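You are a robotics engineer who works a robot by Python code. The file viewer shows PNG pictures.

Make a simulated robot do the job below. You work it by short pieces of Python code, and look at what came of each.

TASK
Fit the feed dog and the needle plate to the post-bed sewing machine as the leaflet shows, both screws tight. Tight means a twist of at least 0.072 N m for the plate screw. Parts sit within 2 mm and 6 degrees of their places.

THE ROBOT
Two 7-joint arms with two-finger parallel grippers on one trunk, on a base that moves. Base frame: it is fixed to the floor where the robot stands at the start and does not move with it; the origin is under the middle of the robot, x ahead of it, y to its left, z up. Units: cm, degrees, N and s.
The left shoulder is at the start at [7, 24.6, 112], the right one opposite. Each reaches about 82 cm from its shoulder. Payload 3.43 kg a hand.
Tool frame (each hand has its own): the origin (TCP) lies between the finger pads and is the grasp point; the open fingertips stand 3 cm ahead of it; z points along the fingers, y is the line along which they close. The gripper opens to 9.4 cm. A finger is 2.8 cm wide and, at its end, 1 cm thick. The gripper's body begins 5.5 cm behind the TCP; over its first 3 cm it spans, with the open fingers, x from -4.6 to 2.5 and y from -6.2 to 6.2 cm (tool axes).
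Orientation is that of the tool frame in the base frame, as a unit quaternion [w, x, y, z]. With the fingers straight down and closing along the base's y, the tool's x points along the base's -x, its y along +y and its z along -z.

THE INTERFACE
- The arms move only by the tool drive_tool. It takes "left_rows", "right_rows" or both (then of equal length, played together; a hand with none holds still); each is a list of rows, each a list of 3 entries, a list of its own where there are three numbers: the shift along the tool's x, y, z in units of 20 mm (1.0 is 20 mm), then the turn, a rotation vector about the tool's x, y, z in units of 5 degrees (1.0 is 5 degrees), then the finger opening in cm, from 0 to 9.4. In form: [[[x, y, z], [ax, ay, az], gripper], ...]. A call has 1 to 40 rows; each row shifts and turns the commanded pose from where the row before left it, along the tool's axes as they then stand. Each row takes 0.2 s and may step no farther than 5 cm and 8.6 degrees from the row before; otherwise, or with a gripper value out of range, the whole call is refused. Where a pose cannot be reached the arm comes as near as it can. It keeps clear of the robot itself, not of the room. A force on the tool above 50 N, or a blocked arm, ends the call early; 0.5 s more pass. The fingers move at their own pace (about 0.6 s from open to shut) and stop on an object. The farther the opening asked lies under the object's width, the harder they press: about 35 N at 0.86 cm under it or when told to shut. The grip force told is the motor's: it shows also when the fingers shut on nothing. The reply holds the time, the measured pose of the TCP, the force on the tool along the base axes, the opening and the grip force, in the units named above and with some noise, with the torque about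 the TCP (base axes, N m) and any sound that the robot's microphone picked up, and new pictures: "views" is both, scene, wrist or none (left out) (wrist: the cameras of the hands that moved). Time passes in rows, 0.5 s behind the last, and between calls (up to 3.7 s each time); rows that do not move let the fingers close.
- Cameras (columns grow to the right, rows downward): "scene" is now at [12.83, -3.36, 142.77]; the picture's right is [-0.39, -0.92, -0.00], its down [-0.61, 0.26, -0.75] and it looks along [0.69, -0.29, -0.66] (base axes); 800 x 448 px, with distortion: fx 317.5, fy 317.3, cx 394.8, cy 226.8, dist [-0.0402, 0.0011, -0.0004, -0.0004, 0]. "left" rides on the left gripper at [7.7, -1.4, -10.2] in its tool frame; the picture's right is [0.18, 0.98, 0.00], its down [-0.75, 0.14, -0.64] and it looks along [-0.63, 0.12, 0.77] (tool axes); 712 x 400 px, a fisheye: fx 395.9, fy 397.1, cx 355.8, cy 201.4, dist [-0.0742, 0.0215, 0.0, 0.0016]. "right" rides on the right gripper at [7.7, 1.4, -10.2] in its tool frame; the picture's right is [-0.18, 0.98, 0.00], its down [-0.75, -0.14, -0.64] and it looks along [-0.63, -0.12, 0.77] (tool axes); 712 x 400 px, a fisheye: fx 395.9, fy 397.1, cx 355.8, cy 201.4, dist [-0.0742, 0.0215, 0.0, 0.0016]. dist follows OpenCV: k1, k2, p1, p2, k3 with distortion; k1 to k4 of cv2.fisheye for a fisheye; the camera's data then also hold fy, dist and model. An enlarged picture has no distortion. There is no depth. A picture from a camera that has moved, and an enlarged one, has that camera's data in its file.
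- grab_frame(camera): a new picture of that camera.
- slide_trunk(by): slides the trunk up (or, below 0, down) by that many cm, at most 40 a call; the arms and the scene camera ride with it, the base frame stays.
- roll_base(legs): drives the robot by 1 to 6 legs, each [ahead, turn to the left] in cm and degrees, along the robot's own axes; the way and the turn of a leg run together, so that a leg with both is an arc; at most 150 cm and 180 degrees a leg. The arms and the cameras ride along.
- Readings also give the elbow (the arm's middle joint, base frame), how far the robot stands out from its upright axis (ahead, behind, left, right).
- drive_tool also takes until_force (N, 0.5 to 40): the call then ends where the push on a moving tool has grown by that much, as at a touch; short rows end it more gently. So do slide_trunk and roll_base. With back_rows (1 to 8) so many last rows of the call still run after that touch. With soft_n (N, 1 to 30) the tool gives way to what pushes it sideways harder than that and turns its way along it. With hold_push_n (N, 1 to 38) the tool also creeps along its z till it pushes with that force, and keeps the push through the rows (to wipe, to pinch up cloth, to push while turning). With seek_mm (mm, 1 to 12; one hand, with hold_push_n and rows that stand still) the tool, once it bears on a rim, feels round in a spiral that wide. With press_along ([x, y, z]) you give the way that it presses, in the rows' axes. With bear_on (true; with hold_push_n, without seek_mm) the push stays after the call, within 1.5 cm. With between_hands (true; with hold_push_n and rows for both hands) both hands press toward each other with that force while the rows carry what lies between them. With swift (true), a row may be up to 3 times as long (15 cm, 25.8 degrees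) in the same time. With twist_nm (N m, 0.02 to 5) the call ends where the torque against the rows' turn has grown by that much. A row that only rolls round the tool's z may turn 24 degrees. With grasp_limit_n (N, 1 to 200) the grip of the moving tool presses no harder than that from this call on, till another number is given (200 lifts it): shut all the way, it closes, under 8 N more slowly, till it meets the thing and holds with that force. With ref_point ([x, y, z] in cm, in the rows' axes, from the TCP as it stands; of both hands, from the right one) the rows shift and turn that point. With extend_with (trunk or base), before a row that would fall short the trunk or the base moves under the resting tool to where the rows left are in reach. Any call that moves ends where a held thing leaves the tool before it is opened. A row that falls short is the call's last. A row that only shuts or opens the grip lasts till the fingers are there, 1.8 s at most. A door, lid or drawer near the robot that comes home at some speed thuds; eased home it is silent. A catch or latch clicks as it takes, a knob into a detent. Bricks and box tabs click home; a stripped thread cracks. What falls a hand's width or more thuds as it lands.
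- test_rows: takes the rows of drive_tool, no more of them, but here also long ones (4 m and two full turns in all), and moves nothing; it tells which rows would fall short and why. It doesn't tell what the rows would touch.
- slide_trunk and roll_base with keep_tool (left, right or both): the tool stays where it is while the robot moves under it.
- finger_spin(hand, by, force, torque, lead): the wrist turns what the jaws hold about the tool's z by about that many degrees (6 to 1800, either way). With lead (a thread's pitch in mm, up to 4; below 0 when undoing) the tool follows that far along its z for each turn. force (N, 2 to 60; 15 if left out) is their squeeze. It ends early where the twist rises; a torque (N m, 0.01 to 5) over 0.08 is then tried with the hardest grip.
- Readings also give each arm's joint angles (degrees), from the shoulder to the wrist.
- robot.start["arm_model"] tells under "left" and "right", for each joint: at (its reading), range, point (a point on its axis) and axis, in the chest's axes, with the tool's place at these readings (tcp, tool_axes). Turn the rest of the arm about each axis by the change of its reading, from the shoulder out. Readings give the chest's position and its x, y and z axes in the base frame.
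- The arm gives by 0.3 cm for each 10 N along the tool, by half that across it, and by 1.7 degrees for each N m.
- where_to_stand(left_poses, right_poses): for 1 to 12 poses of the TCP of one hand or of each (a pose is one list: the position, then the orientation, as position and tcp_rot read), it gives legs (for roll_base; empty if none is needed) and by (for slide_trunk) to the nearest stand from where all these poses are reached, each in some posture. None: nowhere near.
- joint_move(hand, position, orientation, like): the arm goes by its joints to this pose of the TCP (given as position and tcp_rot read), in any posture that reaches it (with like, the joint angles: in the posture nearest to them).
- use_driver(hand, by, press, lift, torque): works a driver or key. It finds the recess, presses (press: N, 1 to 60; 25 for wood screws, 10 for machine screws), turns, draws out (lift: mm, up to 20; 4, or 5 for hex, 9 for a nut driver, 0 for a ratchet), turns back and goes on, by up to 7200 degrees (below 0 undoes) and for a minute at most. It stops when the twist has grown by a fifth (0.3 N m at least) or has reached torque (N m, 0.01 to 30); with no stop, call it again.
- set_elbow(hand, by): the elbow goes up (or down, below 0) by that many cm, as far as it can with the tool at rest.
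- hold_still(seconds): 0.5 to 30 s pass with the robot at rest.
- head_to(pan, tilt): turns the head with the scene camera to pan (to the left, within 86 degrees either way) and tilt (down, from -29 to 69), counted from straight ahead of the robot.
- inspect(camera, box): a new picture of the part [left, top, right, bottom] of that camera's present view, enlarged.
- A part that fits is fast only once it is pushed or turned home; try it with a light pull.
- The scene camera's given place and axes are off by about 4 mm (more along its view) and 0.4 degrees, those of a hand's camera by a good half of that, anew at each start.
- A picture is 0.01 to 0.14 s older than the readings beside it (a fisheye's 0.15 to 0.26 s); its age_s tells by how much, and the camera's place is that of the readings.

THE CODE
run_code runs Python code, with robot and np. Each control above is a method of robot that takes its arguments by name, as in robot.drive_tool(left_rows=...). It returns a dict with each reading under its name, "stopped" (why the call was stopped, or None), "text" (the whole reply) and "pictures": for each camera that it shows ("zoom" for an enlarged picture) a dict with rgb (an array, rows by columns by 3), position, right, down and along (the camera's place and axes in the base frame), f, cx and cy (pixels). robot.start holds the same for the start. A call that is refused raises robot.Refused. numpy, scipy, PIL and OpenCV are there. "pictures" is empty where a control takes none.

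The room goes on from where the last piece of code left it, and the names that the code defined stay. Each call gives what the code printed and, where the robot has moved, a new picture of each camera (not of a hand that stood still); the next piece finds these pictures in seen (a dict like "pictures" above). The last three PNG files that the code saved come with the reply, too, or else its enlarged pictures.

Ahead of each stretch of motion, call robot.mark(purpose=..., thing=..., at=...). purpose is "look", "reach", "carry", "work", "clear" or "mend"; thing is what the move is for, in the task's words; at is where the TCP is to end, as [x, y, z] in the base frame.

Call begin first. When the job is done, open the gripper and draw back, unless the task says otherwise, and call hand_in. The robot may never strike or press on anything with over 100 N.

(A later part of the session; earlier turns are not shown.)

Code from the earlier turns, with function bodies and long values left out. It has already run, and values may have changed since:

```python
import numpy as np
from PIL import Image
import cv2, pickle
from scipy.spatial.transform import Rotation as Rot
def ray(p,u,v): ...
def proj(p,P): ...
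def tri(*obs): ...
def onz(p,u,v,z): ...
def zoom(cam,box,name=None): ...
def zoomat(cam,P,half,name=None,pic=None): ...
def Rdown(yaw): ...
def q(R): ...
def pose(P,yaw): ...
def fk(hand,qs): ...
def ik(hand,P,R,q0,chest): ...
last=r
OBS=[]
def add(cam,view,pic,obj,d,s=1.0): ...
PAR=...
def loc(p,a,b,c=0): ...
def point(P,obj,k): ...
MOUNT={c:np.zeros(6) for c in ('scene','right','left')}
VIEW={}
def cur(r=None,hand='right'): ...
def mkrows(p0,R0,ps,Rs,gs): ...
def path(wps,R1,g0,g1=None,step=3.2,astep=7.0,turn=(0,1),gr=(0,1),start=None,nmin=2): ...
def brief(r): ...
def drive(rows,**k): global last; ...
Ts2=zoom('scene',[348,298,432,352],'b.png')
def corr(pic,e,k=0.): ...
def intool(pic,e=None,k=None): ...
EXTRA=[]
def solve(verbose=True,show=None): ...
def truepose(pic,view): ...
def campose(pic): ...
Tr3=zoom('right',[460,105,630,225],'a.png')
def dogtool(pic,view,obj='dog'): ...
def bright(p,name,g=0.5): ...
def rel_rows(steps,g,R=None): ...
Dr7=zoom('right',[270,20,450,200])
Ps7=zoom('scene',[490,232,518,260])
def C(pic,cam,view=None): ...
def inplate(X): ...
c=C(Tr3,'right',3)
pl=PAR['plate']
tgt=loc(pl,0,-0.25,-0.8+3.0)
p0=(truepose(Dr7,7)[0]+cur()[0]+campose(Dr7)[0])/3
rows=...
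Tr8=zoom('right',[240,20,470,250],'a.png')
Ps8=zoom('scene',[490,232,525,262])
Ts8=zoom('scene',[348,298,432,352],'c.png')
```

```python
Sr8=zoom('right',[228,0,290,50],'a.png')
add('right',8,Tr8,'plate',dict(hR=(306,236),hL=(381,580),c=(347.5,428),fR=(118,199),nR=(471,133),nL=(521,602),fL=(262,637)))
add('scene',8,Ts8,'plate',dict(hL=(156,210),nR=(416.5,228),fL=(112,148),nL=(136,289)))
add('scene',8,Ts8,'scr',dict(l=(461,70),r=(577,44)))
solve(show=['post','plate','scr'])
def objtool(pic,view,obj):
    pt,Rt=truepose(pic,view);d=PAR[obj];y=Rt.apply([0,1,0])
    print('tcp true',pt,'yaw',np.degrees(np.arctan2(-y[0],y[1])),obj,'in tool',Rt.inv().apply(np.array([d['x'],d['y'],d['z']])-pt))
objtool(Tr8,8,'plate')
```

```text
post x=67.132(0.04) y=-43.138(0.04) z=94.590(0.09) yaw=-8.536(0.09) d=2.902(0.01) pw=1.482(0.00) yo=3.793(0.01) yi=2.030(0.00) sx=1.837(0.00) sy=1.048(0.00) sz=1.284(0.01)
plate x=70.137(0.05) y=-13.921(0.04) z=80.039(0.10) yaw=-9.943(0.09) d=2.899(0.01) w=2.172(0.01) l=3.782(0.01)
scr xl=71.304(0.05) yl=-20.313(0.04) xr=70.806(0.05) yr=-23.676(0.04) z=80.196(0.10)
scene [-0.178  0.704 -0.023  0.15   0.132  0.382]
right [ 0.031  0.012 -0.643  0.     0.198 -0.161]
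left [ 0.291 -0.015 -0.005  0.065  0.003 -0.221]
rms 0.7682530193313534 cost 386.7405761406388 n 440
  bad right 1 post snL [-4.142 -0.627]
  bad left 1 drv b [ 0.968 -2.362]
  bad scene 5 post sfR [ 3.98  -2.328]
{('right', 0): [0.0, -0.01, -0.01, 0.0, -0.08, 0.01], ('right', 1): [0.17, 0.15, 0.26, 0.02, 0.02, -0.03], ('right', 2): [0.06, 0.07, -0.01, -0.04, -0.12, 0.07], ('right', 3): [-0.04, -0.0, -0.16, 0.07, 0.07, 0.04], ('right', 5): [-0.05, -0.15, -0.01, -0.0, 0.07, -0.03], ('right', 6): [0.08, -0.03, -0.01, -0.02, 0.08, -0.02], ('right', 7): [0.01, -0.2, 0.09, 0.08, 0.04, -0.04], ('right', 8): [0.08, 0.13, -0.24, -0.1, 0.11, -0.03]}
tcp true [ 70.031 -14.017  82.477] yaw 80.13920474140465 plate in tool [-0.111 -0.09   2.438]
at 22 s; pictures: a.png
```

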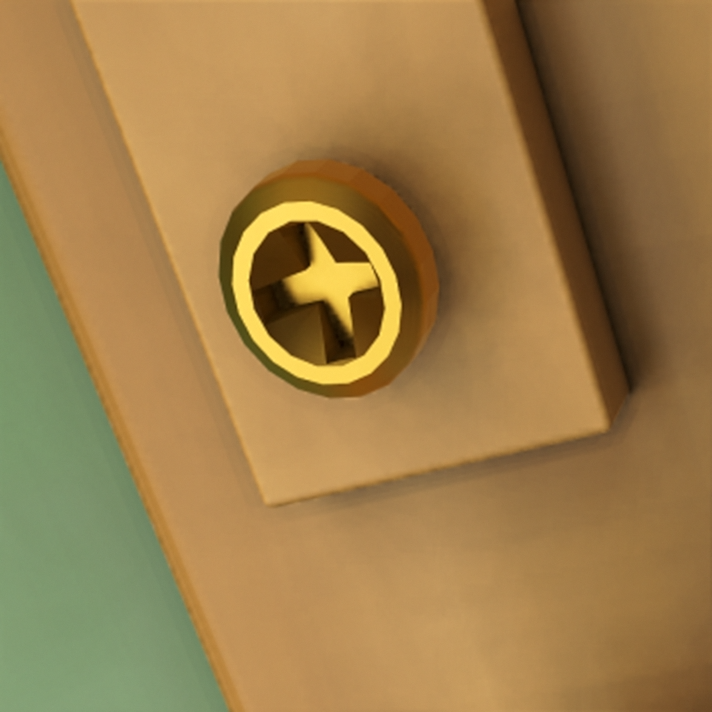

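```python
add('right',8,Sr8,'scr',dict(l=(317,292)),2)
rows=[[[0.055,-0.045,0.075],[0,0,0],5.0],[[0,0,0],[0,0,0],0.0],[[0,0,0],[0,0,0],0.0]]
drive(rows,grasp_limit_n=15)
if 4.1<last['right_width']<4.5:
    po=PAR['post'];tgt=loc(po,0,-0.22,0.3+2.3+1.5)
    p0=np.array([70.12,-14.17,82.28])
    rows=path([[70.1,-14.6,88],[69.2,-24,98],[67.6,-39,101.2],tgt],Rdown(po['yaw']+90),0,0,turn=(.2,.9),start=(p0,cur()[1]),step=3.2)
    print(len(rows),robot.test_rows(right_rows=rows)['text'],tgt)
    robot.mark(purpose='carry',thing='needle plate',at=[tgt[0],tgt[1],97.2])
    drive(rows)
    Tr9=zoom('right',[240,20,470,250],'a.png')
    Ps9=zoom('scene',[482,225,530,265]);bright(Ps9,'b.png',.8)
```

```text
t 23.0 p [ 70.16 -14.19  82.18] yaw 80.18 lean [0.088 0.074] F [-0.3, 0.6, 0.8] T [0.0, -0.01, 0.02] w 4.36 g 14.6 stop None
   right_mean force: [-0.2, -0.11, 0.12] | right_joint angles: [104.2, 32.7, 55.0, 97.7, -60.3, -72.9, -0.9] | right joints allow a turn about the tool's z of: [240.0, -180.0]
18 every row is in reach [ 67.099 -43.356  98.69 ]
t 27.2 p [ 67.   -43.43  98.54] yaw 81.24 lean [-0.012 -0.162] F [-0.2, -0.8, -0.2] T [0.01, 0.0, -0.01] w 4.36 g 15.0 stop None
   right_joint angles: [133.0, 77.1, 50.6, 100.5, -44.7, -111.2, -24.6] | right joints allow a turn about the tool's z of: [280.0, -150.0]
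at 27 s; pictures: scene, right, a.png, b.png
```

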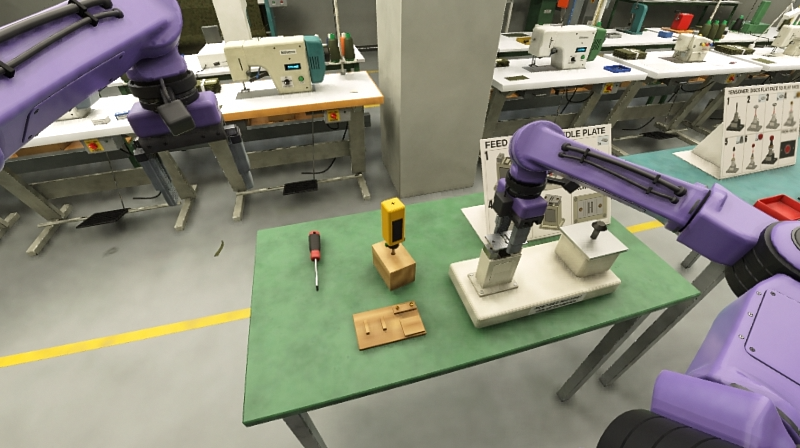

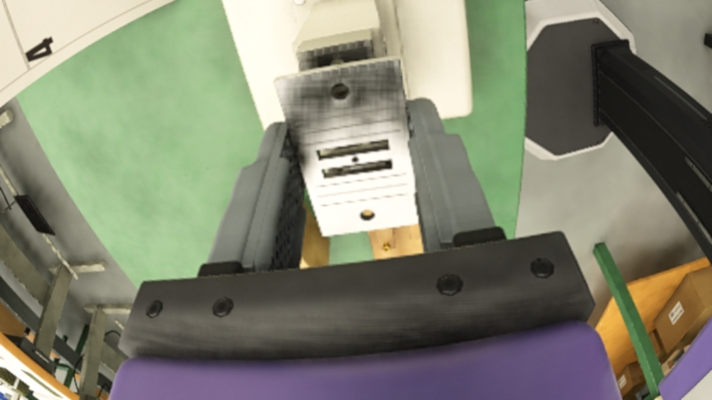

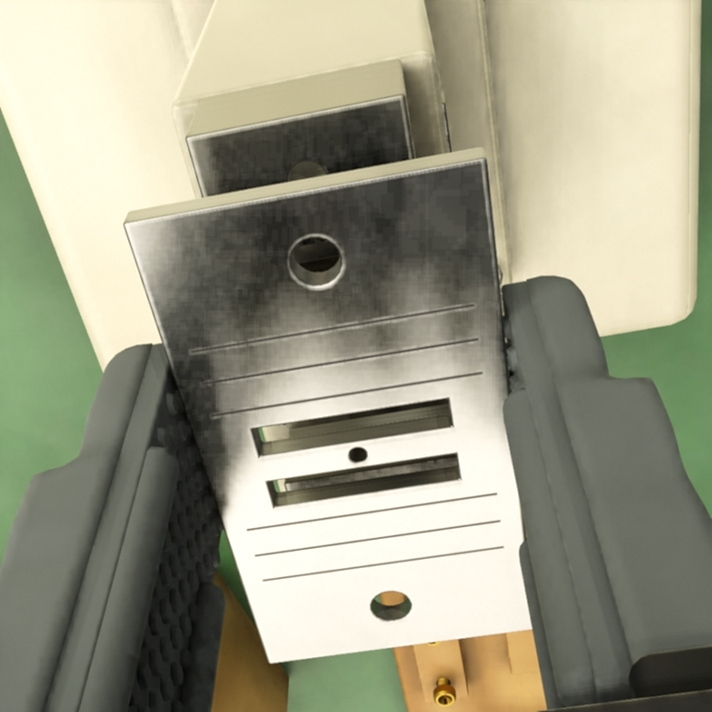

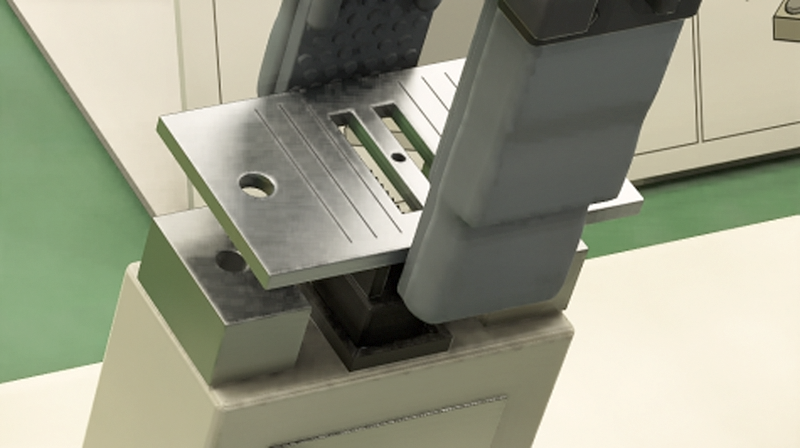

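```python
def loc(p,a,b,c=0):
    if 'sa' in p: c=c+a*np.radians(p['sa'])+b*np.radians(p['sb'])
    t=np.radians(p['yaw']);return np.array([p['x']+a*np.cos(t)-b*np.sin(t),p['y']+a*np.sin(t)+b*np.cos(t),p['z']+c])
PAR['plate2']=dict(x=67.1,y=-43.1,z=96.4,yaw=-8.6,sa=0.,sb=0.)
add('right',9,Tr9,'plate2',dict(hR=(317,262),hL=(391,605.5),c=(358,455),fR=(124,224),nR=(485,157),fL=(270,663)))
add('right',9,Tr9,'post',dict(Rfo=(186,138),Rno=(404,95)))
add('scene',9,Ps9,'plate2',dict(hL=(257,185),c=(399,157),fL=(159,117),nL=(269,277),nR=(644,199)))
add('scene',9,Ps9,'post',dict(Lfo=(153,218),Lno=(226,325),Lni=(311,304),hL=(231,261),Rno=(587,244),snL=(352,356),snR=(453,335)))
solve(show=['post','plate2','dog4','scr'])
objtool(Tr9,9,'plate2')
```

```text
post x=67.147(0.04) y=-43.172(0.04) z=94.556(0.09) yaw=-8.529(0.08) d=2.908(0.01) pw=1.481(0.00) yo=3.802(0.01) yi=2.035(0.00) sx=1.836(0.00) sy=1.052(0.00) sz=1.285(0.01)
scr xl=71.292(0.05) yl=-20.316(0.04) xr=70.797(0.05) yr=-23.684(0.04) z=80.173(0.10)
dog4 x=67.188(0.04) y=-43.178(0.04) z=94.060(0.09) yaw=81.847(0.34)
plate2 x=66.970(0.04) y=-43.039(0.04) z=96.783(0.09) yaw=-8.675(0.14) sa=0.820(0.34) sb=-0.676(0.21)
scene [-0.303  0.656  0.045  0.097  0.231  0.354]
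right [ 0.033  0.    -0.647 -0.037  0.197 -0.236]
left [ 0.285 -0.02   0.007  0.085  0.02  -0.231]
rms 0.8564934068715718 cost 503.1684292765399 n 476
  bad right 1 post snL [-3.994 -0.364]
  bad right 0 plate fR [-2.534 -0.202]
  bad scene 5 post sfR [ 3.956 -2.403]
  bad right 9 post Rfo [-2.419  1.684]
  bad right 9 post Rno [-1.509  2.814]
  bad scene 9 plate2 nR [-1.916 -1.992]
  bad scene 9 post Lni [1.191 2.374]
  bad scene 9 post Rno [2.015 4.371]
{('right', 0): [-0.0, -0.02, -0.01, 0.02, -0.08, 0.02], ('right', 1): [0.18, 0.16, 0.24, 0.05, 0.0, 0.01], ('right', 2): [0.05, 0.06, 0.02, -0.01, -0.11, 0.11], ('right', 3): [-0.05, -0.02, -0.14, 0.08, 0.05, 0.08], ('right', 5): [-0.07, -0.19, -0.02, -0.0, 0.06, -0.0], ('right', 6): [0.06, -0.08, -0.02, -0.03, 0.07, 0.0], ('right', 7): [-0.01, -0.24, 0.07, 0.08, 0.02, -0.01], ('right', 8): [0.09, 0.11, -0.24, -0.07, 0.1, -0.01], ('right', 9): [0.05, 0.17, 0.03, -0.12, 0.06, -0.26]}
tcp true [ 66.991 -43.25   98.666] yaw 81.24137157942695 plate2 in tool [-0.203  0.057  1.884]
at 27 s; pictures: none, as the robot has not moved
```

```python
def overlay(pic,cam,view,objs,name,g=.8):
    c=C(pic,cam,view);im=(255*(pic['rgb']/255.)**g).astype(np.uint8).copy()
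    for obj,ks,col in objs:
        for k in ks:
            u,v=proj(c,point(PAR,obj,k))[0]
            if abs(u)<5000 and abs(v)<5000: cv2.circle(im,(int(round(u*16)),int(round(v*16))),40,col,1,cv2.LINE_AA,4)
    Image.fromarray(im).save(name)
PK=['hL','hR','Lfo','Lfi','Lni','Lno','Rfi','Rfo','Rno','Rni','sfL','sfR','snR','snL'];QK=['hL','hR','c','fL','fR','nL','nR']
Tr9b=zoom('right',[268,25,410,125]);overlay(Tr9b,'right',9,[('post',PK,(255,0,0)),('plate2',QK,(0,255,0))],'a.png')
Ps9b=zoom('scene',[486,232,524,260]);overlay(Ps9b,'scene',9,[('post',PK,(255,0,0)),('plate2',QK,(0,255,0))],'b.png')
```

```text
at 27 s; pictures: a.png, b.png
```

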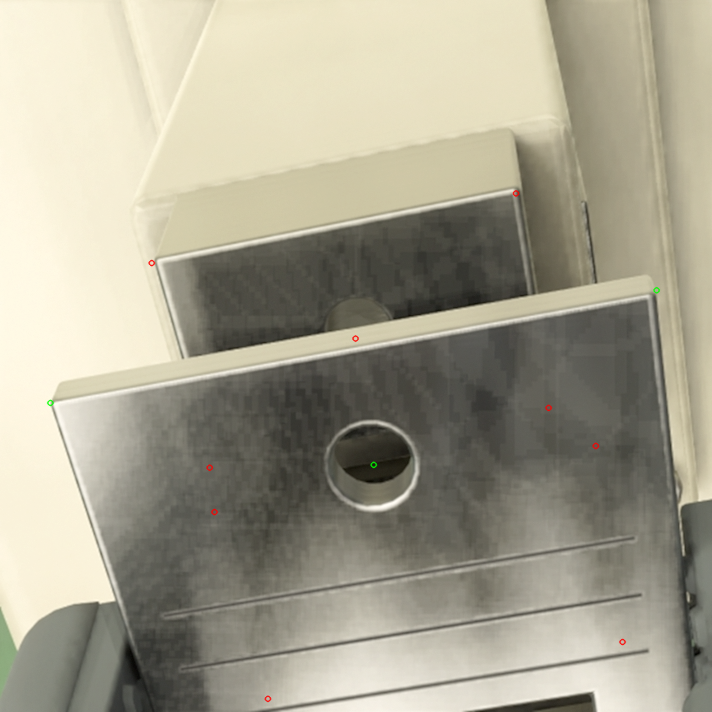

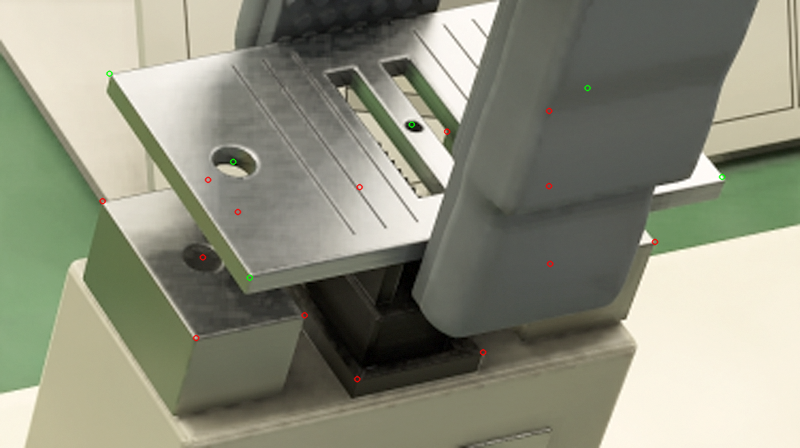

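```python
OBS[:]=[o for o in OBS if not ((o[2] is Ps9 and o[3]=='post') or (o[2] is Tr9 and o[3]=='post') or (o[0]=='scene' and o[1]==5 and o[4]=='sfR') or (o[0]=='right' and o[1]==1 and o[4]=='snL'))]
add('right',9,Tr9b,'post',dict(Rfo=(155,260),Rno=(519,188)),1.5)
add('right',9,Tr9b,'plate2',dict(hR=(372,466),fR=(52,402),nR=(656,291)),1.5)
add('scene',9,Ps9b,'post',dict(Lfo=(103,201),Lno=(196,337),Lni=(304,314),hL=(203,257),Rno=(656,241),snL=(358,377),snR=(483,351)),1.3)
add('scene',9,Ps9b,'plate2',dict(hL=(235,162),c=(413,125.5),fL=(110,74),nL=(250,277),nR=(724,178)),1.3)
solve(show=['post','plate2','dog4'])
po,q2,dg=PAR['post'],PAR['plate2'],PAR['dog4']
dx,dy=po['x']-q2['x'],(po['y']+dg['y'])/2-q2['y'];print(dx,dy,q2['z']-po['z'])
dz=-(q2['z']-po['z']-0.3-0.65)
rows=rel_rows([[dx*.5,dy*.5,dz*.35],[dx*.5,dy*.5,dz*.4],[0,0,dz*.25]],0)
rows[0][1]=[0,0,-(po['yaw']-q2['yaw'])/5]
drive(rows,until_force=4)
Tr10=zoom('right',[240,20,470,250],'a.png')
Ps10=zoom('scene',[486,232,524,260]);bright(Ps10,'b.png',.8)
Tr10b=zoom('right',[268,45,410,145],'c.png')
```

```text
post x=67.143(0.04) y=-43.174(0.04) z=94.555(0.09) yaw=-8.568(0.08) d=2.908(0.01) pw=1.482(0.00) yo=3.802(0.01) yi=2.035(0.00) sx=1.837(0.01) sy=1.050(0.00) sz=1.275(0.01)
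dog4 x=67.184(0.04) y=-43.178(0.04) z=94.059(0.09) yaw=81.821(0.34)
plate2 x=66.976(0.04) y=-43.031(0.04) z=96.776(0.09) yaw=-8.715(0.12) sa=0.636(0.26) sb=-0.586(0.16)
scene [-0.254  0.638 -0.001  0.083  0.195  0.363]
right [ 0.041  0.001 -0.645 -0.035  0.17  -0.222]
left [ 0.282 -0.019  0.011  0.085  0.014 -0.225]
rms 0.7546811044616372 cost 423.81593231571895 n 488
  bad right 0 plate fR [-2.559 -0.22 ]
  bad right 9 post Rno [-2.461  4.281]
{('right', 0): [0.0, -0.02, -0.01, 0.02, -0.07, 0.02], ('right', 1): [0.19, 0.16, 0.24, 0.06, -0.01, 0.0], ('right', 2): [0.04, 0.06, 0.02, -0.01, -0.1, 0.11], ('right', 3): [-0.06, -0.02, -0.14, 0.08, 0.05, 0.07], ('right', 5): [-0.07, -0.19, -0.03, -0.0, 0.05, 0.01], ('right', 6): [0.06, -0.08, -0.03, -0.02, 0.06, 0.01], ('right', 7): [-0.01, -0.24, 0.07, 0.08, 0.02, -0.0], ('right', 8): [0.08, 0.11, -0.24, -0.07, 0.1, -0.01], ('right', 9): [0.05, 0.17, 0.04, -0.12, 0.05, -0.25]}
0.16722660211434004 -0.14548371807445903 2.2209795750592036
t 28.2 p [ 67.3  -43.68  97.48] yaw 81.65 lean [0. 0.] F [0.2, -0.2, -0.2] T [-0.04, 0.04, -0.02] w 4.36 g 14.9 stop None
   right_joint angles: [131.6, 77.0, 50.1, 100.3, -46.6, -108.7, -26.6] | right joints allow a turn about the tool's z of: [280.0, -150.0]
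at 28 s; pictures: scene, right, a.png, b.png, c.png
```

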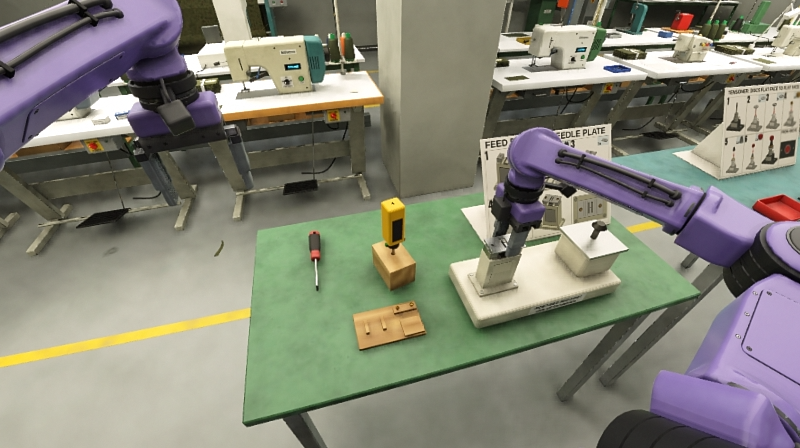

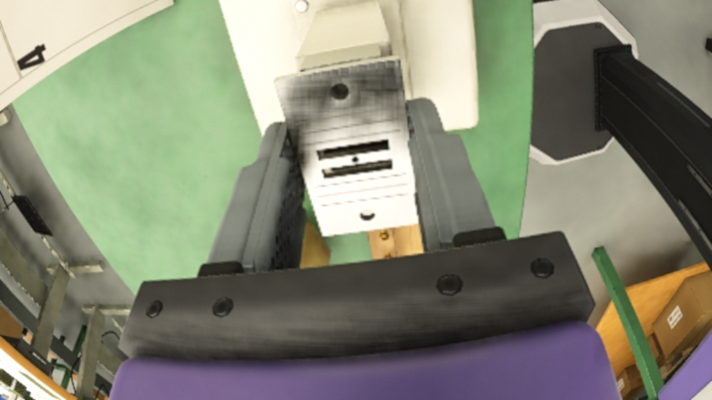

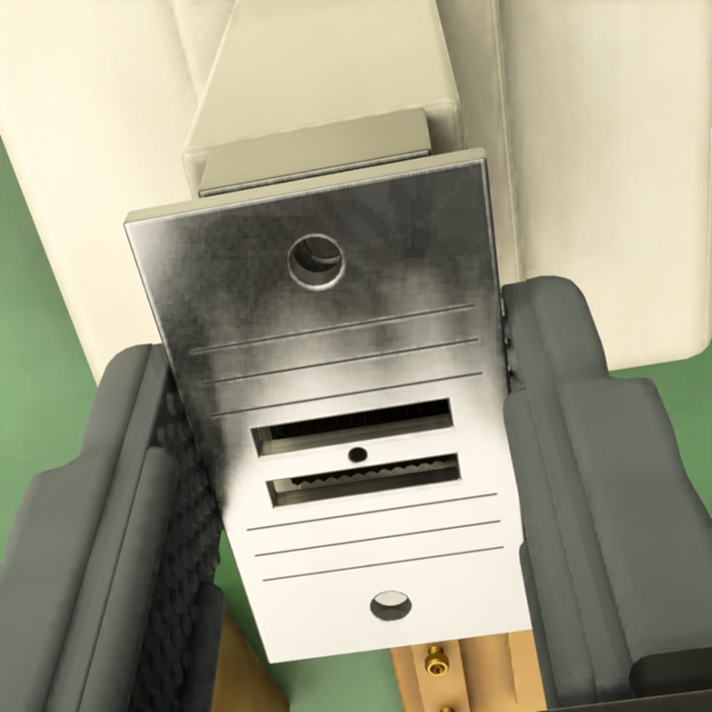

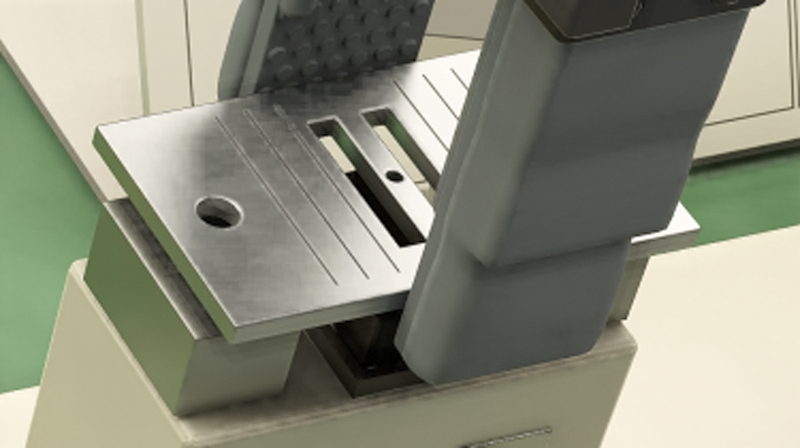

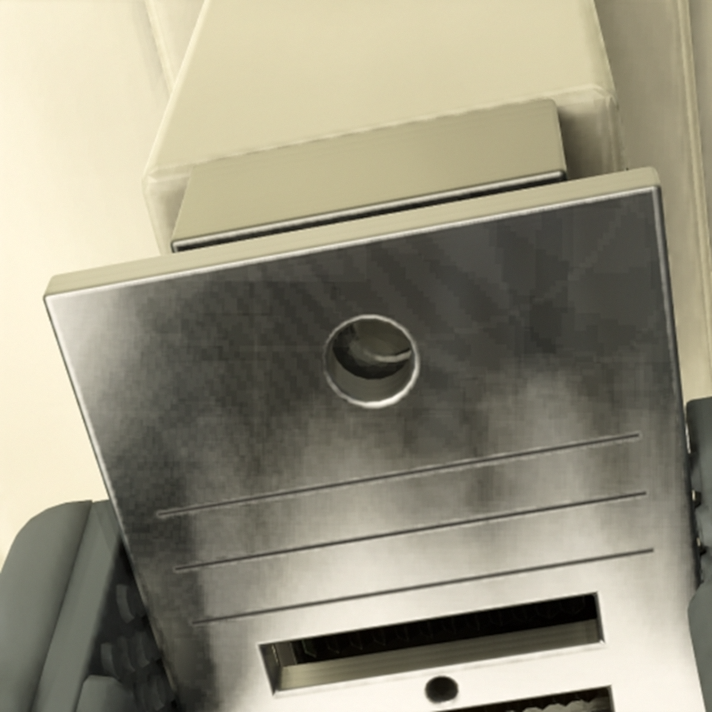

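```python
PAR['plate3']=dict(x=67.1,y=-43.1,z=95.5,yaw=-8.6,sa=0.,sb=0.)
add('right',10,Tr10,'plate3',dict(hR=(317,262),hL=(391,605.5),c=(358,455),fR=(124,224),nR=(485,157),fL=(270,663)))
add('right',10,Tr10b,'plate3',dict(hR=(372,361),fR=(44,297),nR=(661,184),c=(441.5,689)),1.5)
add('right',10,Tr10b,'post',dict(Rfo=(171,243),Rno=(566,171)),1.5)
add('scene',10,Ps10,'plate3',dict(hL=(219,212.5),c=(394,176),fL=(97,126),nL=(236,329),nR=(700,229)),1.3)
add('scene',10,Ps10,'post',dict(Lfo=(103,202),Lno=(196,338)),1.3)
solve(show=['post','plate2','plate3','dog4'])
objtool(Tr10,10,'plate3')
overlay(Tr10b,'right',10,[('post',PK,(255,0,0)),('plate3',QK,(0,255,0))],'a.png')
overlay(Ps10,'scene',10,[('post',PK,(255,0,0)),('plate3',QK,(0,255,0))],'b.png')
```

```text
post x=67.132(0.04) y=-43.172(0.04) z=94.571(0.09) yaw=-8.576(0.08) d=2.907(0.01) pw=1.481(0.00) yo=3.801(0.01) yi=2.035(0.00) sx=1.837(0.00) sy=1.050(0.00) sz=1.275(0.01)
dog4 x=67.173(0.04) y=-43.177(0.04) z=94.075(0.09) yaw=81.815(0.34)
plate2 x=66.964(0.04) y=-43.027(0.04) z=96.793(0.09) yaw=-8.708(0.12) sa=0.604(0.26) sb=-0.561(0.16)
plate3 x=67.199(0.04) y=-43.302(0.04) z=95.429(0.09) yaw=-8.537(0.13) sa=0.820(0.31) sb=-0.540(0.19)
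scene [-0.251  0.629  0.004  0.081  0.196  0.366]
right [ 0.042 -0.002 -0.644 -0.042  0.161 -0.22 ]
left [ 0.289 -0.014 -0.002  0.082  0.005 -0.223]
rms 0.7399746534784037 cost 434.578861350742 n 520
  bad right 0 plate fR [-2.593 -0.202]
  bad right 9 post Rno [-2.577  4.38 ]
{('right', 0): [0.0, -0.02, -0.01, 0.02, -0.07, 0.02], ('right', 1): [0.19, 0.16, 0.24, 0.06, -0.01, 0.01], ('right', 2): [0.04, 0.07, 0.01, -0.01, -0.1, 0.1], ('right', 3): [-0.06, -0.01, -0.14, 0.08, 0.06, 0.07], ('right', 5): [-0.06, -0.18, -0.03, -0.01, 0.06, 0.01], ('right', 6): [0.07, -0.07, -0.03, -0.03, 0.07, 0.01], ('right', 7): [0.0, -0.23, 0.06, 0.07, 0.02, 0.0], ('right', 8): [0.08, 0.11, -0.25, -0.07, 0.1, -0.02], ('right', 9): [0.06, 0.18, 0.02, -0.13, 0.06, -0.25], ('right', 10): [-0.05, -0.04, 0.05, 0.02, -0.02, -0.0]}
tcp true [ 67.201 -43.545  97.376] yaw 81.5709605822166 plate3 in tool [-0.248  0.038  1.946]
at 28 s; pictures: a.png, b.png
```

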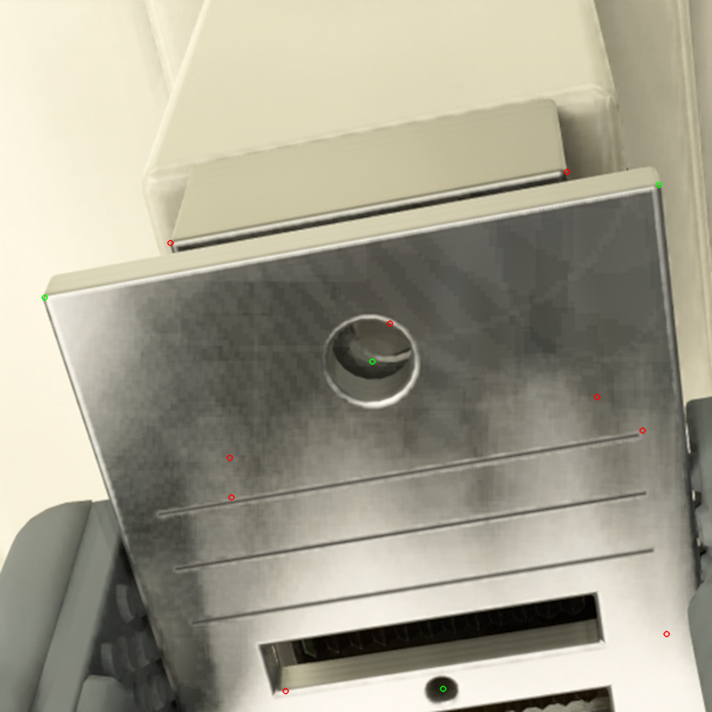

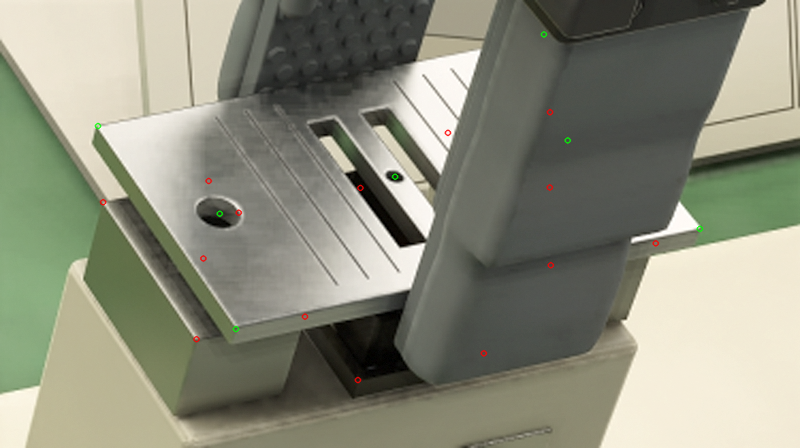

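```python
rows=rel_rows([[-0.06,0.13,-0.03],[0,0,-0.05]]+[[0,0,-0.1]]*8,0)
drive(rows,until_force=3.5)
Tr11=zoom('right',[240,20,470,250],'a.png')
Ps11=zoom('scene',[486,232,524,260]);bright(Ps11,'b.png',.8)
Tr11b=zoom('right',[268,45,410,185],'c.png')
```

```text
t 30.5 p [ 67.17 -43.58  97.14] yaw 81.65 lean [0.087 0.075] F [0.3, 0.5, 1.0] T [-0.02, -0.02, 0.0] w 4.36 g 14.4 stop stopped in row 9 (right hand): the force on the tool changed by as much as was asked; the commanded pose now lies on the row's line, as far along as the tool got
   right_joint angles: [131.4, 77.2, 49.9, 100.7, -47.2, -108.0, -26.8] | right joints allow a turn about the tool's z of: [290.0, -150.0] | stopped in row 9 (right hand): the force on the tool changed by as much as was asked; the commanded pose now lies on the row's line, as far along as the tool got
at 30 s; pictures: scene, right, a.png, b.png, c.png
```

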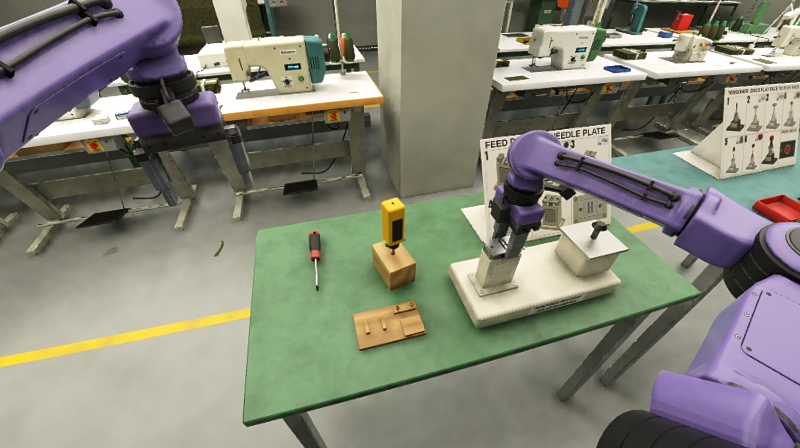

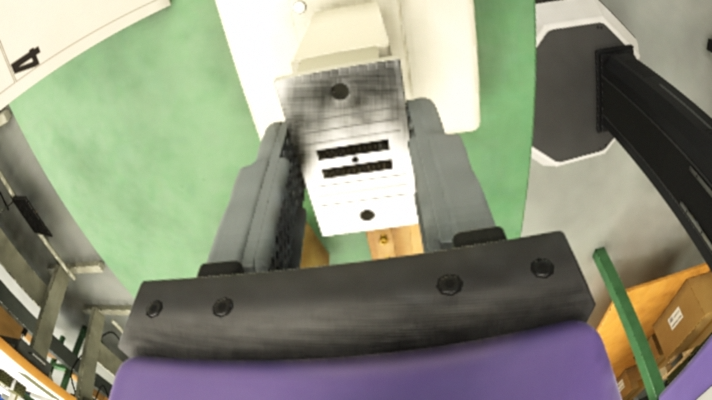

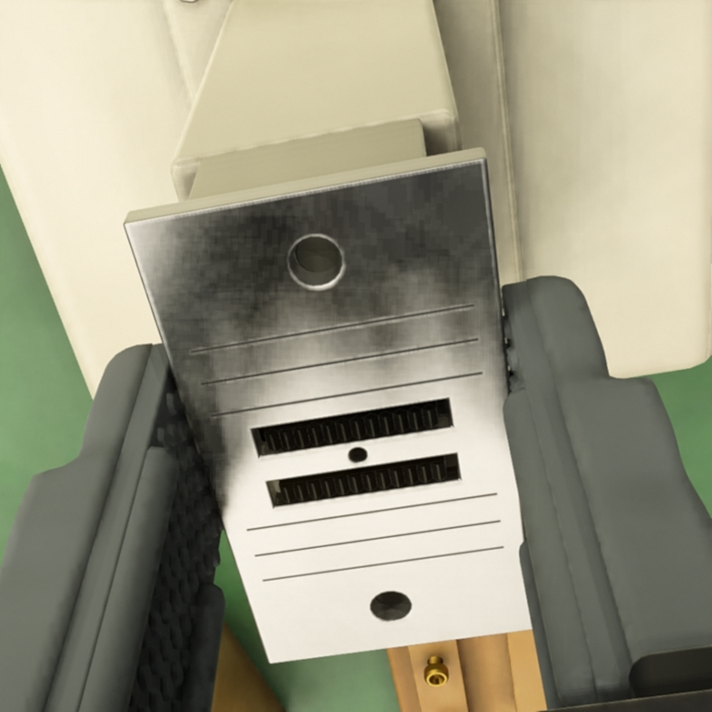

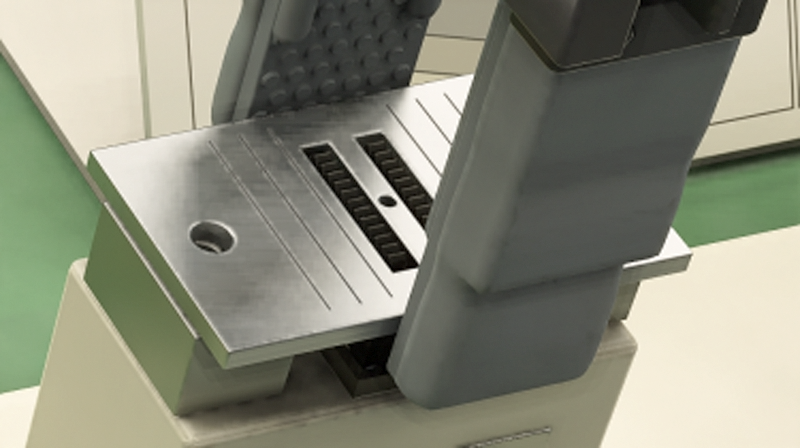

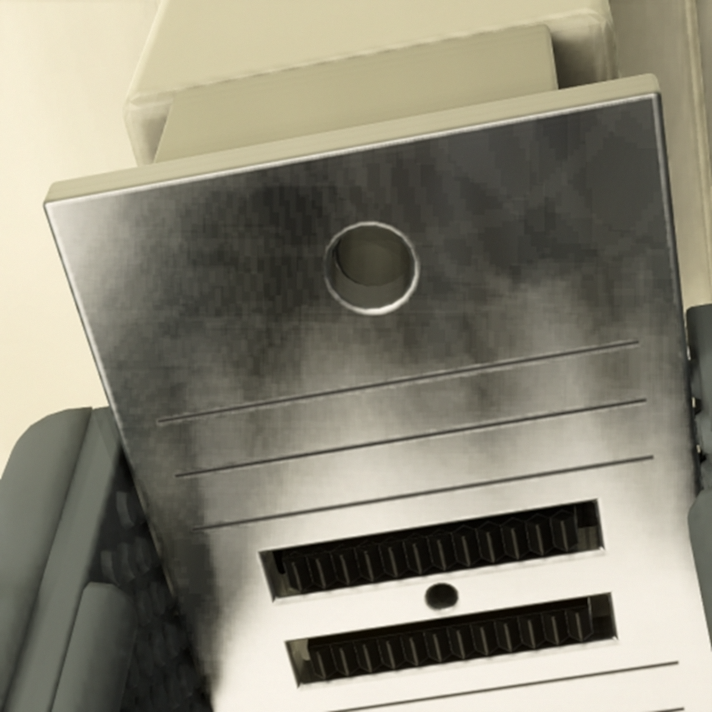

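```python
po=PAR['post']
def inpost(X): return Rot.from_euler('z',-po['yaw'],degrees=True).apply(X-np.array([po['x'],po['y'],po['z']]))
c=C(Ps11,'scene',10)
for k,uv in dict(hL=(213,237),c=(387.5,201),fL=(91,152),nL=(229,354),nR=(692,254)).items(): print(k,inpost(onz(c,*uv,po['z']+0.3)))
H11=zoom('right',[325,76,355,106]);bright(H11,'a.png',.55)
H11b=zoom('right',[352,200,382,230]);bright(H11b,'b.png',.55)
H11c=zoom('scene',[488,243,502,257]);bright(H11c,'c.png',.7)
```

```text
hL [0.102 2.756 0.3  ]
c [ 0.109 -0.152  0.3  ]
fL [2.244 3.673 0.3  ]
nL [-2.134  3.684  0.3  ]
nR [-2.081 -3.955  0.3  ]
at 30 s; pictures: a.png, b.png, c.png
```

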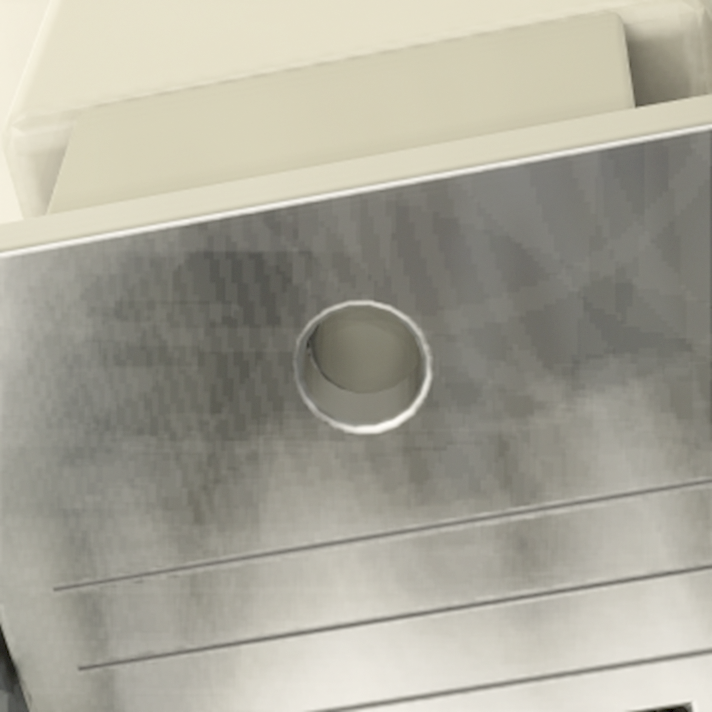

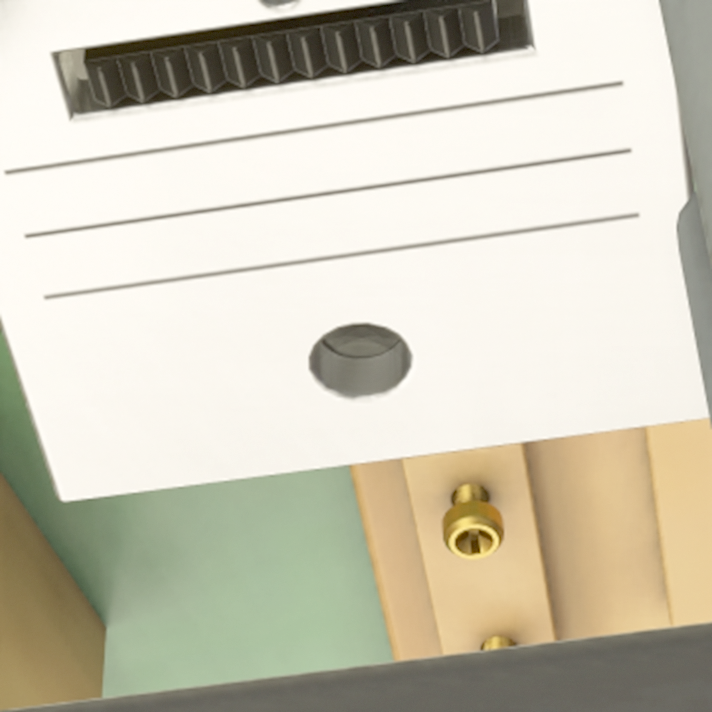

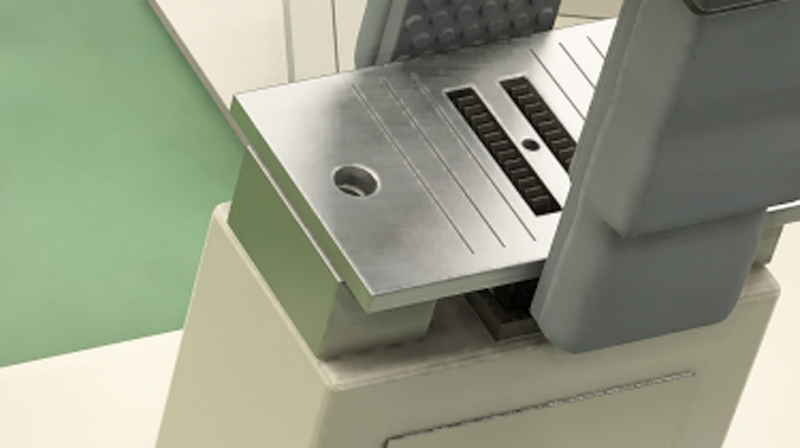

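```python
def match(picA,uvA,picB,guess,half=22,search=25):
    a=cv2.cvtColor(picA['rgb'],cv2.COLOR_RGB2GRAY).astype(np.float32);b=cv2.cvtColor(picB['rgb'],cv2.COLOR_RGB2GRAY).astype(np.float32)
    T=cv2.getRectSubPix(a,(2*half+1,2*half+1),tuple(map(float,uvA)));I=cv2.getRectSubPix(b,(2*(half+search)+1,)*2,tuple(map(float,guess)))
    m=cv2.matchTemplate(I,T,cv2.TM_CCOEFF_NORMED);j,i=np.unravel_index(m.argmax(),m.shape)
    def sub(l,c,r): return 0.5*(l-r)/(l-2*c+r)
    di=sub(*m[j,i-1:i+2]) if 0<i<m.shape[1]-1 else 0;dj=sub(*m[j-1:j+2,i]) if 0<j<m.shape[0]-1 else 0
    return (guess[0]+i-search+di,guess[1]+j-search+dj),float(m.max())
PAR['ftn']=dict(zip('XYZ',loc(po,-po['pw'],-po['yo'],-1.66)));PAR['ftf']=dict(zip('XYZ',loc(po,1.95,-4.1,-1.7)))
for nm,uv10,g9,g11 in (('ftn',(554,98),(511,129),(548,24)),('ftf',(146,180),(136,208),(128,106))):
    a,s1=match(Tr10b,uv10,Tr9b,g9,16,12);b,s2=match(Tr10b,uv10,Tr11b,g11,16,12);print(a,s1,b,s2)
    add('right',10,Tr10b,nm,dict(p=uv10),1);add('right',9,Tr9b,nm,dict(p=a),2);add('right',11,Tr11b,nm,dict(p=b),1)
EXTRA.append(lambda P,M,V:[(P['ftn']['Z']-P['post']['z']+1.66)/.04,(P['ftf']['Z']-P['post']['z']+1.7)/.06])
PAR['plate4']=dict(x=67.1,y=-43.1,z=94.9,yaw=-8.6,sa=0.,sb=0.)
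add('right',11,Tr11,'plate4',dict(hR=(317,262),hL=(391,605.5),c=(358,455),fR=(124,224),nR=(485,157),fL=(270,663)))
add('right',11,Tr11b,'plate4',dict(hR=(372,268.5),fR=(44,204),nR=(661,91),c=(441.5,596)),1.5)
add('scene',11,Ps11,'plate4',dict(hL=(213,237),c=(387.5,201),fL=(91,152),nL=(229,354),nR=(692,254)),1.3)
add('scene',11,Ps11,'post',dict(Lfo=(103,202),Lno=(196,338)),1.3)
add('right',11,H11b,'scr',dict(l=(474,542)),2)
solve(show=['post','plate3','plate4','dog4','ftn','ftf','scr'])
po=PAR['post'];print(inpost(point(PAR,'plate4','c')),inpost(point(PAR,'plate3','c')))
print(campose(Tr10)[0],campose(Tr11)[0])
```

```text
(np.float64(512.11331795156), np.float64(126.86045628786087)) 0.9728208780288696 (np.float64(547.9584276974201), np.float64(22.837053269147873)) 0.9812517166137695
(np.float64(134.20091067254543), np.float64(209.33920323848724)) 0.9046420454978943 (np.float64(127.02857750840485), np.float64(106.88056675344706)) 0.9579293131828308
post x=67.120(0.04) y=-43.027(0.04) z=94.722(0.09) yaw=-8.310(0.08) d=2.897(0.01) pw=1.467(0.00) yo=3.782(0.01) yi=2.029(0.00) sx=1.819(0.00) sy=1.041(0.00) sz=1.260(0.01)
scr xl=71.520(0.04) yl=-20.516(0.04) xr=71.069(0.04) yr=-23.898(0.04) z=79.830(0.09)
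dog4 x=67.164(0.04) y=-43.031(0.04) z=94.228(0.09) yaw=82.227(0.34)
plate3 x=67.175(0.04) y=-43.124(0.04) z=95.596(0.09) yaw=-8.105(0.13) sa=0.792(0.30) sb=0.028(0.19)
ftn X=65.134(0.04) Y=-46.527(0.04) Z=93.084(0.09)
ftf X=68.462(0.04) Y=-46.939(0.05) Z=93.070(0.10)
plate4 x=67.100(0.04) y=-43.097(0.04) z=95.175(0.09) yaw=-8.052(0.12) sa=0.708(0.29) sb=1.286(0.18)
scene [-0.269  0.711  0.173  0.114  0.216  0.135]
right [ 0.068 -0.284 -0.588 -1.06   0.119 -0.595]
left [ 0.357 -0.133  0.022  0.03  -0.13  -0.407]
rms 1.2121108706198922 cost 1563.5634354885203 n 558
  bad right 1 post Lni [0.481 3.005]
  bad right 1 post Lno [1.839 2.277]
  bad scene 0 post Lno [ 1.209 -2.444]
  bad right 0 plate fR [-2.663 -1.246]
  bad left 0 scr r [0.147 3.109]
  bad right 1 scr l [-1.986 -1.695]
  bad left 1 drv b [ 0.666 -3.481]
  bad right 2 dog fRt [ 3.838 -3.969]
  bad right 2 scr l [-0.036 -4.973]
  bad right 2 scr r [ 0.728 -4.353]
  bad right 2 plate nL [0.312 3.198]
  bad right 2 post Lno [-5.17   5.961]
  bad right 2 post Rfi [ 3.15  -4.404]
  bad right 3 dog nLt [-2.241  3.022]
  bad right 3 plate nL [1.047 2.39 ]
  bad right 3 scr r [-0.147 -7.398]
  bad right 9 plate2 hL [ 2.472 -0.442]
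  bad scene 9 plate2 fL [-2.038 -1.771]
  bad right 9 post Rno [-2.052  3.449]
  bad right 11 plate4 hL [ 1.572 -2.553]
  bad right 11 plate4 fL [ 1.311 -3.598]
  bad scene 11 plate4 fL [-0.046 -5.776]
  bad scene 11 plate4 nL [ 1.782 -3.853]
  bad scene 11 plate4 nR [-0.306  5.283]
  bad right 11 scr l [ 0.543 28.953]
{('right', 0): [-0.03, -0.26, 0.04, 0.45, -0.19, -0.03], ('right', 1): [0.33, -0.02, 0.3, 0.43, -0.17, -0.05], ('right', 2): [0.07, 0.1, 0.08, 0.19, -0.47, 0.05], ('right', 3): [-0.2, 0.04, 0.11, 0.26, 0.09, 0.17], ('right', 5): [-0.02, -0.02, -0.04, 0.06, 0.12, 0.04], ('right', 6): [0.11, 0.14, -0.03, 0.02, 0.11, 0.01], ('right', 7): [0.05, -0.09, 0.06, 0.11, 0.09, 0.02], ('right', 8): [-0.16, -0.11, -0.16, 0.2, 0.07, -0.1], ('right', 9): [0.1, 0.36, -0.08, -0.2, 0.13, -0.26], ('right', 10): [-0.01, 0.17, -0.07, -0.09, 0.09, -0.04], ('right', 11): [0.03, -0.27, -0.27, -1.74, 0.27, 0.04]}
[-0.01  -0.072  0.453] [ 0.068 -0.089  0.874]
[ 67.15  -43.527  97.445] [ 67.189 -43.45   96.943]
at 30 s; pictures: none, as the robot has not moved
```

```python
OBS[:]=[o for o in OBS if not o[2] is H11b]
add('right',11,H11b,'scr',dict(r=(474,542)),2)
solve(show=['post','plate3','plate4','dog4','ftn','ftf','scr'])
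po=PAR['post'];print(inpost(point(PAR,'plate4','c')),inpost(point(PAR,'plate3','c')))
```

```text
post x=67.135(0.04) y=-43.160(0.04) z=94.580(0.09) yaw=-8.562(0.08) d=2.906(0.01) pw=1.481(0.00) yo=3.799(0.01) yi=2.034(0.00) sx=1.836(0.00) sy=1.050(0.00) sz=1.274(0.01)
scr xl=71.305(0.04) yl=-20.323(0.04) xr=70.811(0.04) yr=-23.692(0.04) z=80.174(0.09)
dog4 x=67.176(0.04) y=-43.165(0.04) z=94.084(0.09) yaw=81.829(0.34)
plate3 x=67.198(0.04) y=-43.289(0.04) z=95.443(0.09) yaw=-8.518(0.13) sa=0.830(0.31) sb=-0.516(0.19)
ftn X=65.107(0.04) Y=-46.712(0.04) Z=92.923(0.10)
ftf X=68.456(0.04) Y=-47.150(0.05) Z=92.883(0.11)
plate4 x=67.131(0.04) y=-43.257(0.04) z=94.959(0.09) yaw=-8.594(0.12) sa=0.601(0.31) sb=-0.488(0.18)
scene [-0.243  0.632  0.013  0.086  0.186  0.366]
right [ 0.037 -0.008 -0.643 -0.064  0.188 -0.227]
left [ 0.294 -0.014 -0.003  0.074  0.001 -0.227]
rms 0.7273862433220946 cost 453.52486683543697 n 558
  bad right 0 plate fR [-2.624 -0.227]
  bad left 1 drv b [ 0.988 -2.34 ]
  bad right 9 post Rno [-2.038  3.96 ]
{('right', 0): [-0.0, -0.03, -0.01, 0.03, -0.08, 0.02], ('right', 1): [0.2, 0.15, 0.24, 0.06, -0.02, 0.01], ('right', 2): [0.05, 0.07, 0.01, -0.02, -0.13, 0.1], ('right', 3): [-0.06, -0.01, -0.14, 0.08, 0.06, 0.08], ('right', 5): [-0.06, -0.17, -0.03, -0.01, 0.05, 0.01], ('right', 6): [0.07, -0.05, -0.03, -0.03, 0.07, 0.01], ('right', 7): [0.0, -0.22, 0.07, 0.07, 0.02, 0.0], ('right', 8): [0.07, 0.11, -0.25, -0.07, 0.1, -0.01], ('right', 9): [0.06, 0.19, 0.02, -0.17, 0.04, -0.28], ('right', 10): [-0.05, -0.02, 0.04, 0.03, -0.01, 0.0], ('right', 11): [0.01, -0.07, -0.0, 0.03, 0.09, 0.01]}
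[ 0.011 -0.096  0.379] [ 0.082 -0.118  0.863]
at 30 s; pictures: none, as the robot has not moved
```

```python
rows=rel_rows([[0.005,0.10,-0.02],[0,0,-0.04]],0)
drive(rows)
Ps12=zoom('scene',[486,232,524,260]);bright(Ps12,'b.png',.8)
Tr12b=zoom('right',[268,45,410,185],'c.png')
def plate_fit(name,view,Ps,Trb):
    PAR[name]=dict(PAR['plate4'])
    d={}
    for k,uv in dict(hL=(213,237),c=(387.5,201),fL=(91,152),nL=(229,354),nR=(692,254)).items():
        d[k],s=match(Ps11,uv,Ps,uv,12,10);print(k,np.round(np.array(d[k])-uv,1),round(s,2))
    add('scene',view,Ps,name,d,1.3);add('scene',view,Ps,'post',dict(Lfo=(103,202),Lno=(196,338)),1.3)
    if Trb is not None:
        d={}
        for k,uv in dict(hR=(372,268.5),fR=(44,204),nR=(661,91),c=(441.5,596)).items():
            d[k],s=match(Tr11b,uv,Trb,uv,16,10);print(k,np.round(np.array(d[k])-uv,1),round(s,2))
        add('right',view,Trb,name,d,1.5)
        for nm,uv in (('ftn',(547.96,22.84)),('ftf',(127.03,106.88))):
            a,s=match(Tr11b,uv,Trb,uv,16,20);print(nm,np.round(np.array(a)-uv,1),round(s,2));add('right',view,Trb,nm,dict(p=a),1)
plate_fit('plate5',12,Ps12,Tr12b)
solve(show=['post','plate4','plate5'])
po=PAR['post'];print(inpost(point(PAR,'plate4','c')),inpost(point(PAR,'plate5','c')))
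```

```text
t 31.2 p [ 67.15 -43.39  97.  ] yaw 81.65 lean [ 0.162 -0.012] F [-0.7, -0.4, 0.9] T [0.0, 0.01, 0.04] w 4.36 g 15.1 stop None
   right_joint angles: [131.4, 77.2, 49.8, 100.9, -47.2, -108.0, -26.5] | right joints allow a turn about the tool's z of: [280.0, -150.0]
hL [-4.7  1.1] 0.59
c [-4.7  3.1] 0.98
fL [-4.9  3.2] 0.8
nL [-5.1  3.6] 0.92
nR [-4.4  2.4] 0.92
hR [-8.7 -6.2] 0.76
fR [-0.  0.] 1.0
nR [-0.1 -0.1] 0.98
c [0. 0.] 1.0
ftn [-5.6 -8. ] 0.99
ftf [-6.3 -7.1] 0.98
post x=67.142(0.04) y=-43.161(0.04) z=94.584(0.09) yaw=-8.557(0.08) d=2.906(0.01) pw=1.481(0.00) yo=3.798(0.01) yi=2.034(0.00) sx=1.836(0.00) sy=1.050(0.00) sz=1.275(0.01)
plate4 x=67.141(0.04) y=-43.254(0.04) z=94.965(0.09) yaw=-8.577(0.12) sa=0.595(0.31) sb=-0.496(0.18)
plate5 x=67.138(0.04) y=-43.189(0.04) z=94.938(0.09) yaw=-8.618(0.16) sa=0.478(0.37) sb=-0.488(0.26)
scene [-0.231  0.622  0.015  0.084  0.173  0.368]
right [ 0.037 -0.009 -0.63  -0.062  0.188 -0.226]
left [ 0.3   -0.006 -0.005  0.071 -0.    -0.229]
rms 0.7663441489929954 cost 509.64849589661634 n 578
  bad right 0 plate fR [-2.588 -0.19 ]
  bad left 1 drv b [ 0.994 -2.359]
  bad right 9 post Rno [-2.063  3.957]
  bad right 12 plate5 hR [6.307 4.448]
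{('right', 0): [-0.0, -0.02, -0.01, 0.02, -0.08, 0.02], ('right', 1): [0.19, 0.16, 0.24, 0.05, -0.01, 0.01], ('right', 2): [0.05, 0.08, -0.0, -0.03, -0.13, 0.1], ('right', 3): [-0.06, 0.0, -0.14, 0.08, 0.06, 0.08], ('right', 5): [-0.06, -0.16, -0.04, -0.01, 0.05, 0.01], ('right', 6): [0.06, -0.05, -0.04, -0.03, 0.07, 0.01], ('right', 7): [-0.0, -0.21, 0.06, 0.07, 0.02, 0.0], ('right', 8): [0.06, 0.12, -0.26, -0.07, 0.09, -0.02], ('right', 9): [0.06, 0.19, 0.0, -0.19, 0.03, -0.29], ('right', 10): [-0.05, -0.01, 0.02, 0.01, -0.02, -0.01], ('right', 11): [0.01, -0.06, -0.02, 0.04, 0.09, -0.01], ('right', 12): [0.05, -0.07, 0.12, 0.05, 0.01, 0.06]}
[ 0.012 -0.093  0.382] [ 0.    -0.028  0.355]
at 31 s; pictures: scene, b.png, c.png
```

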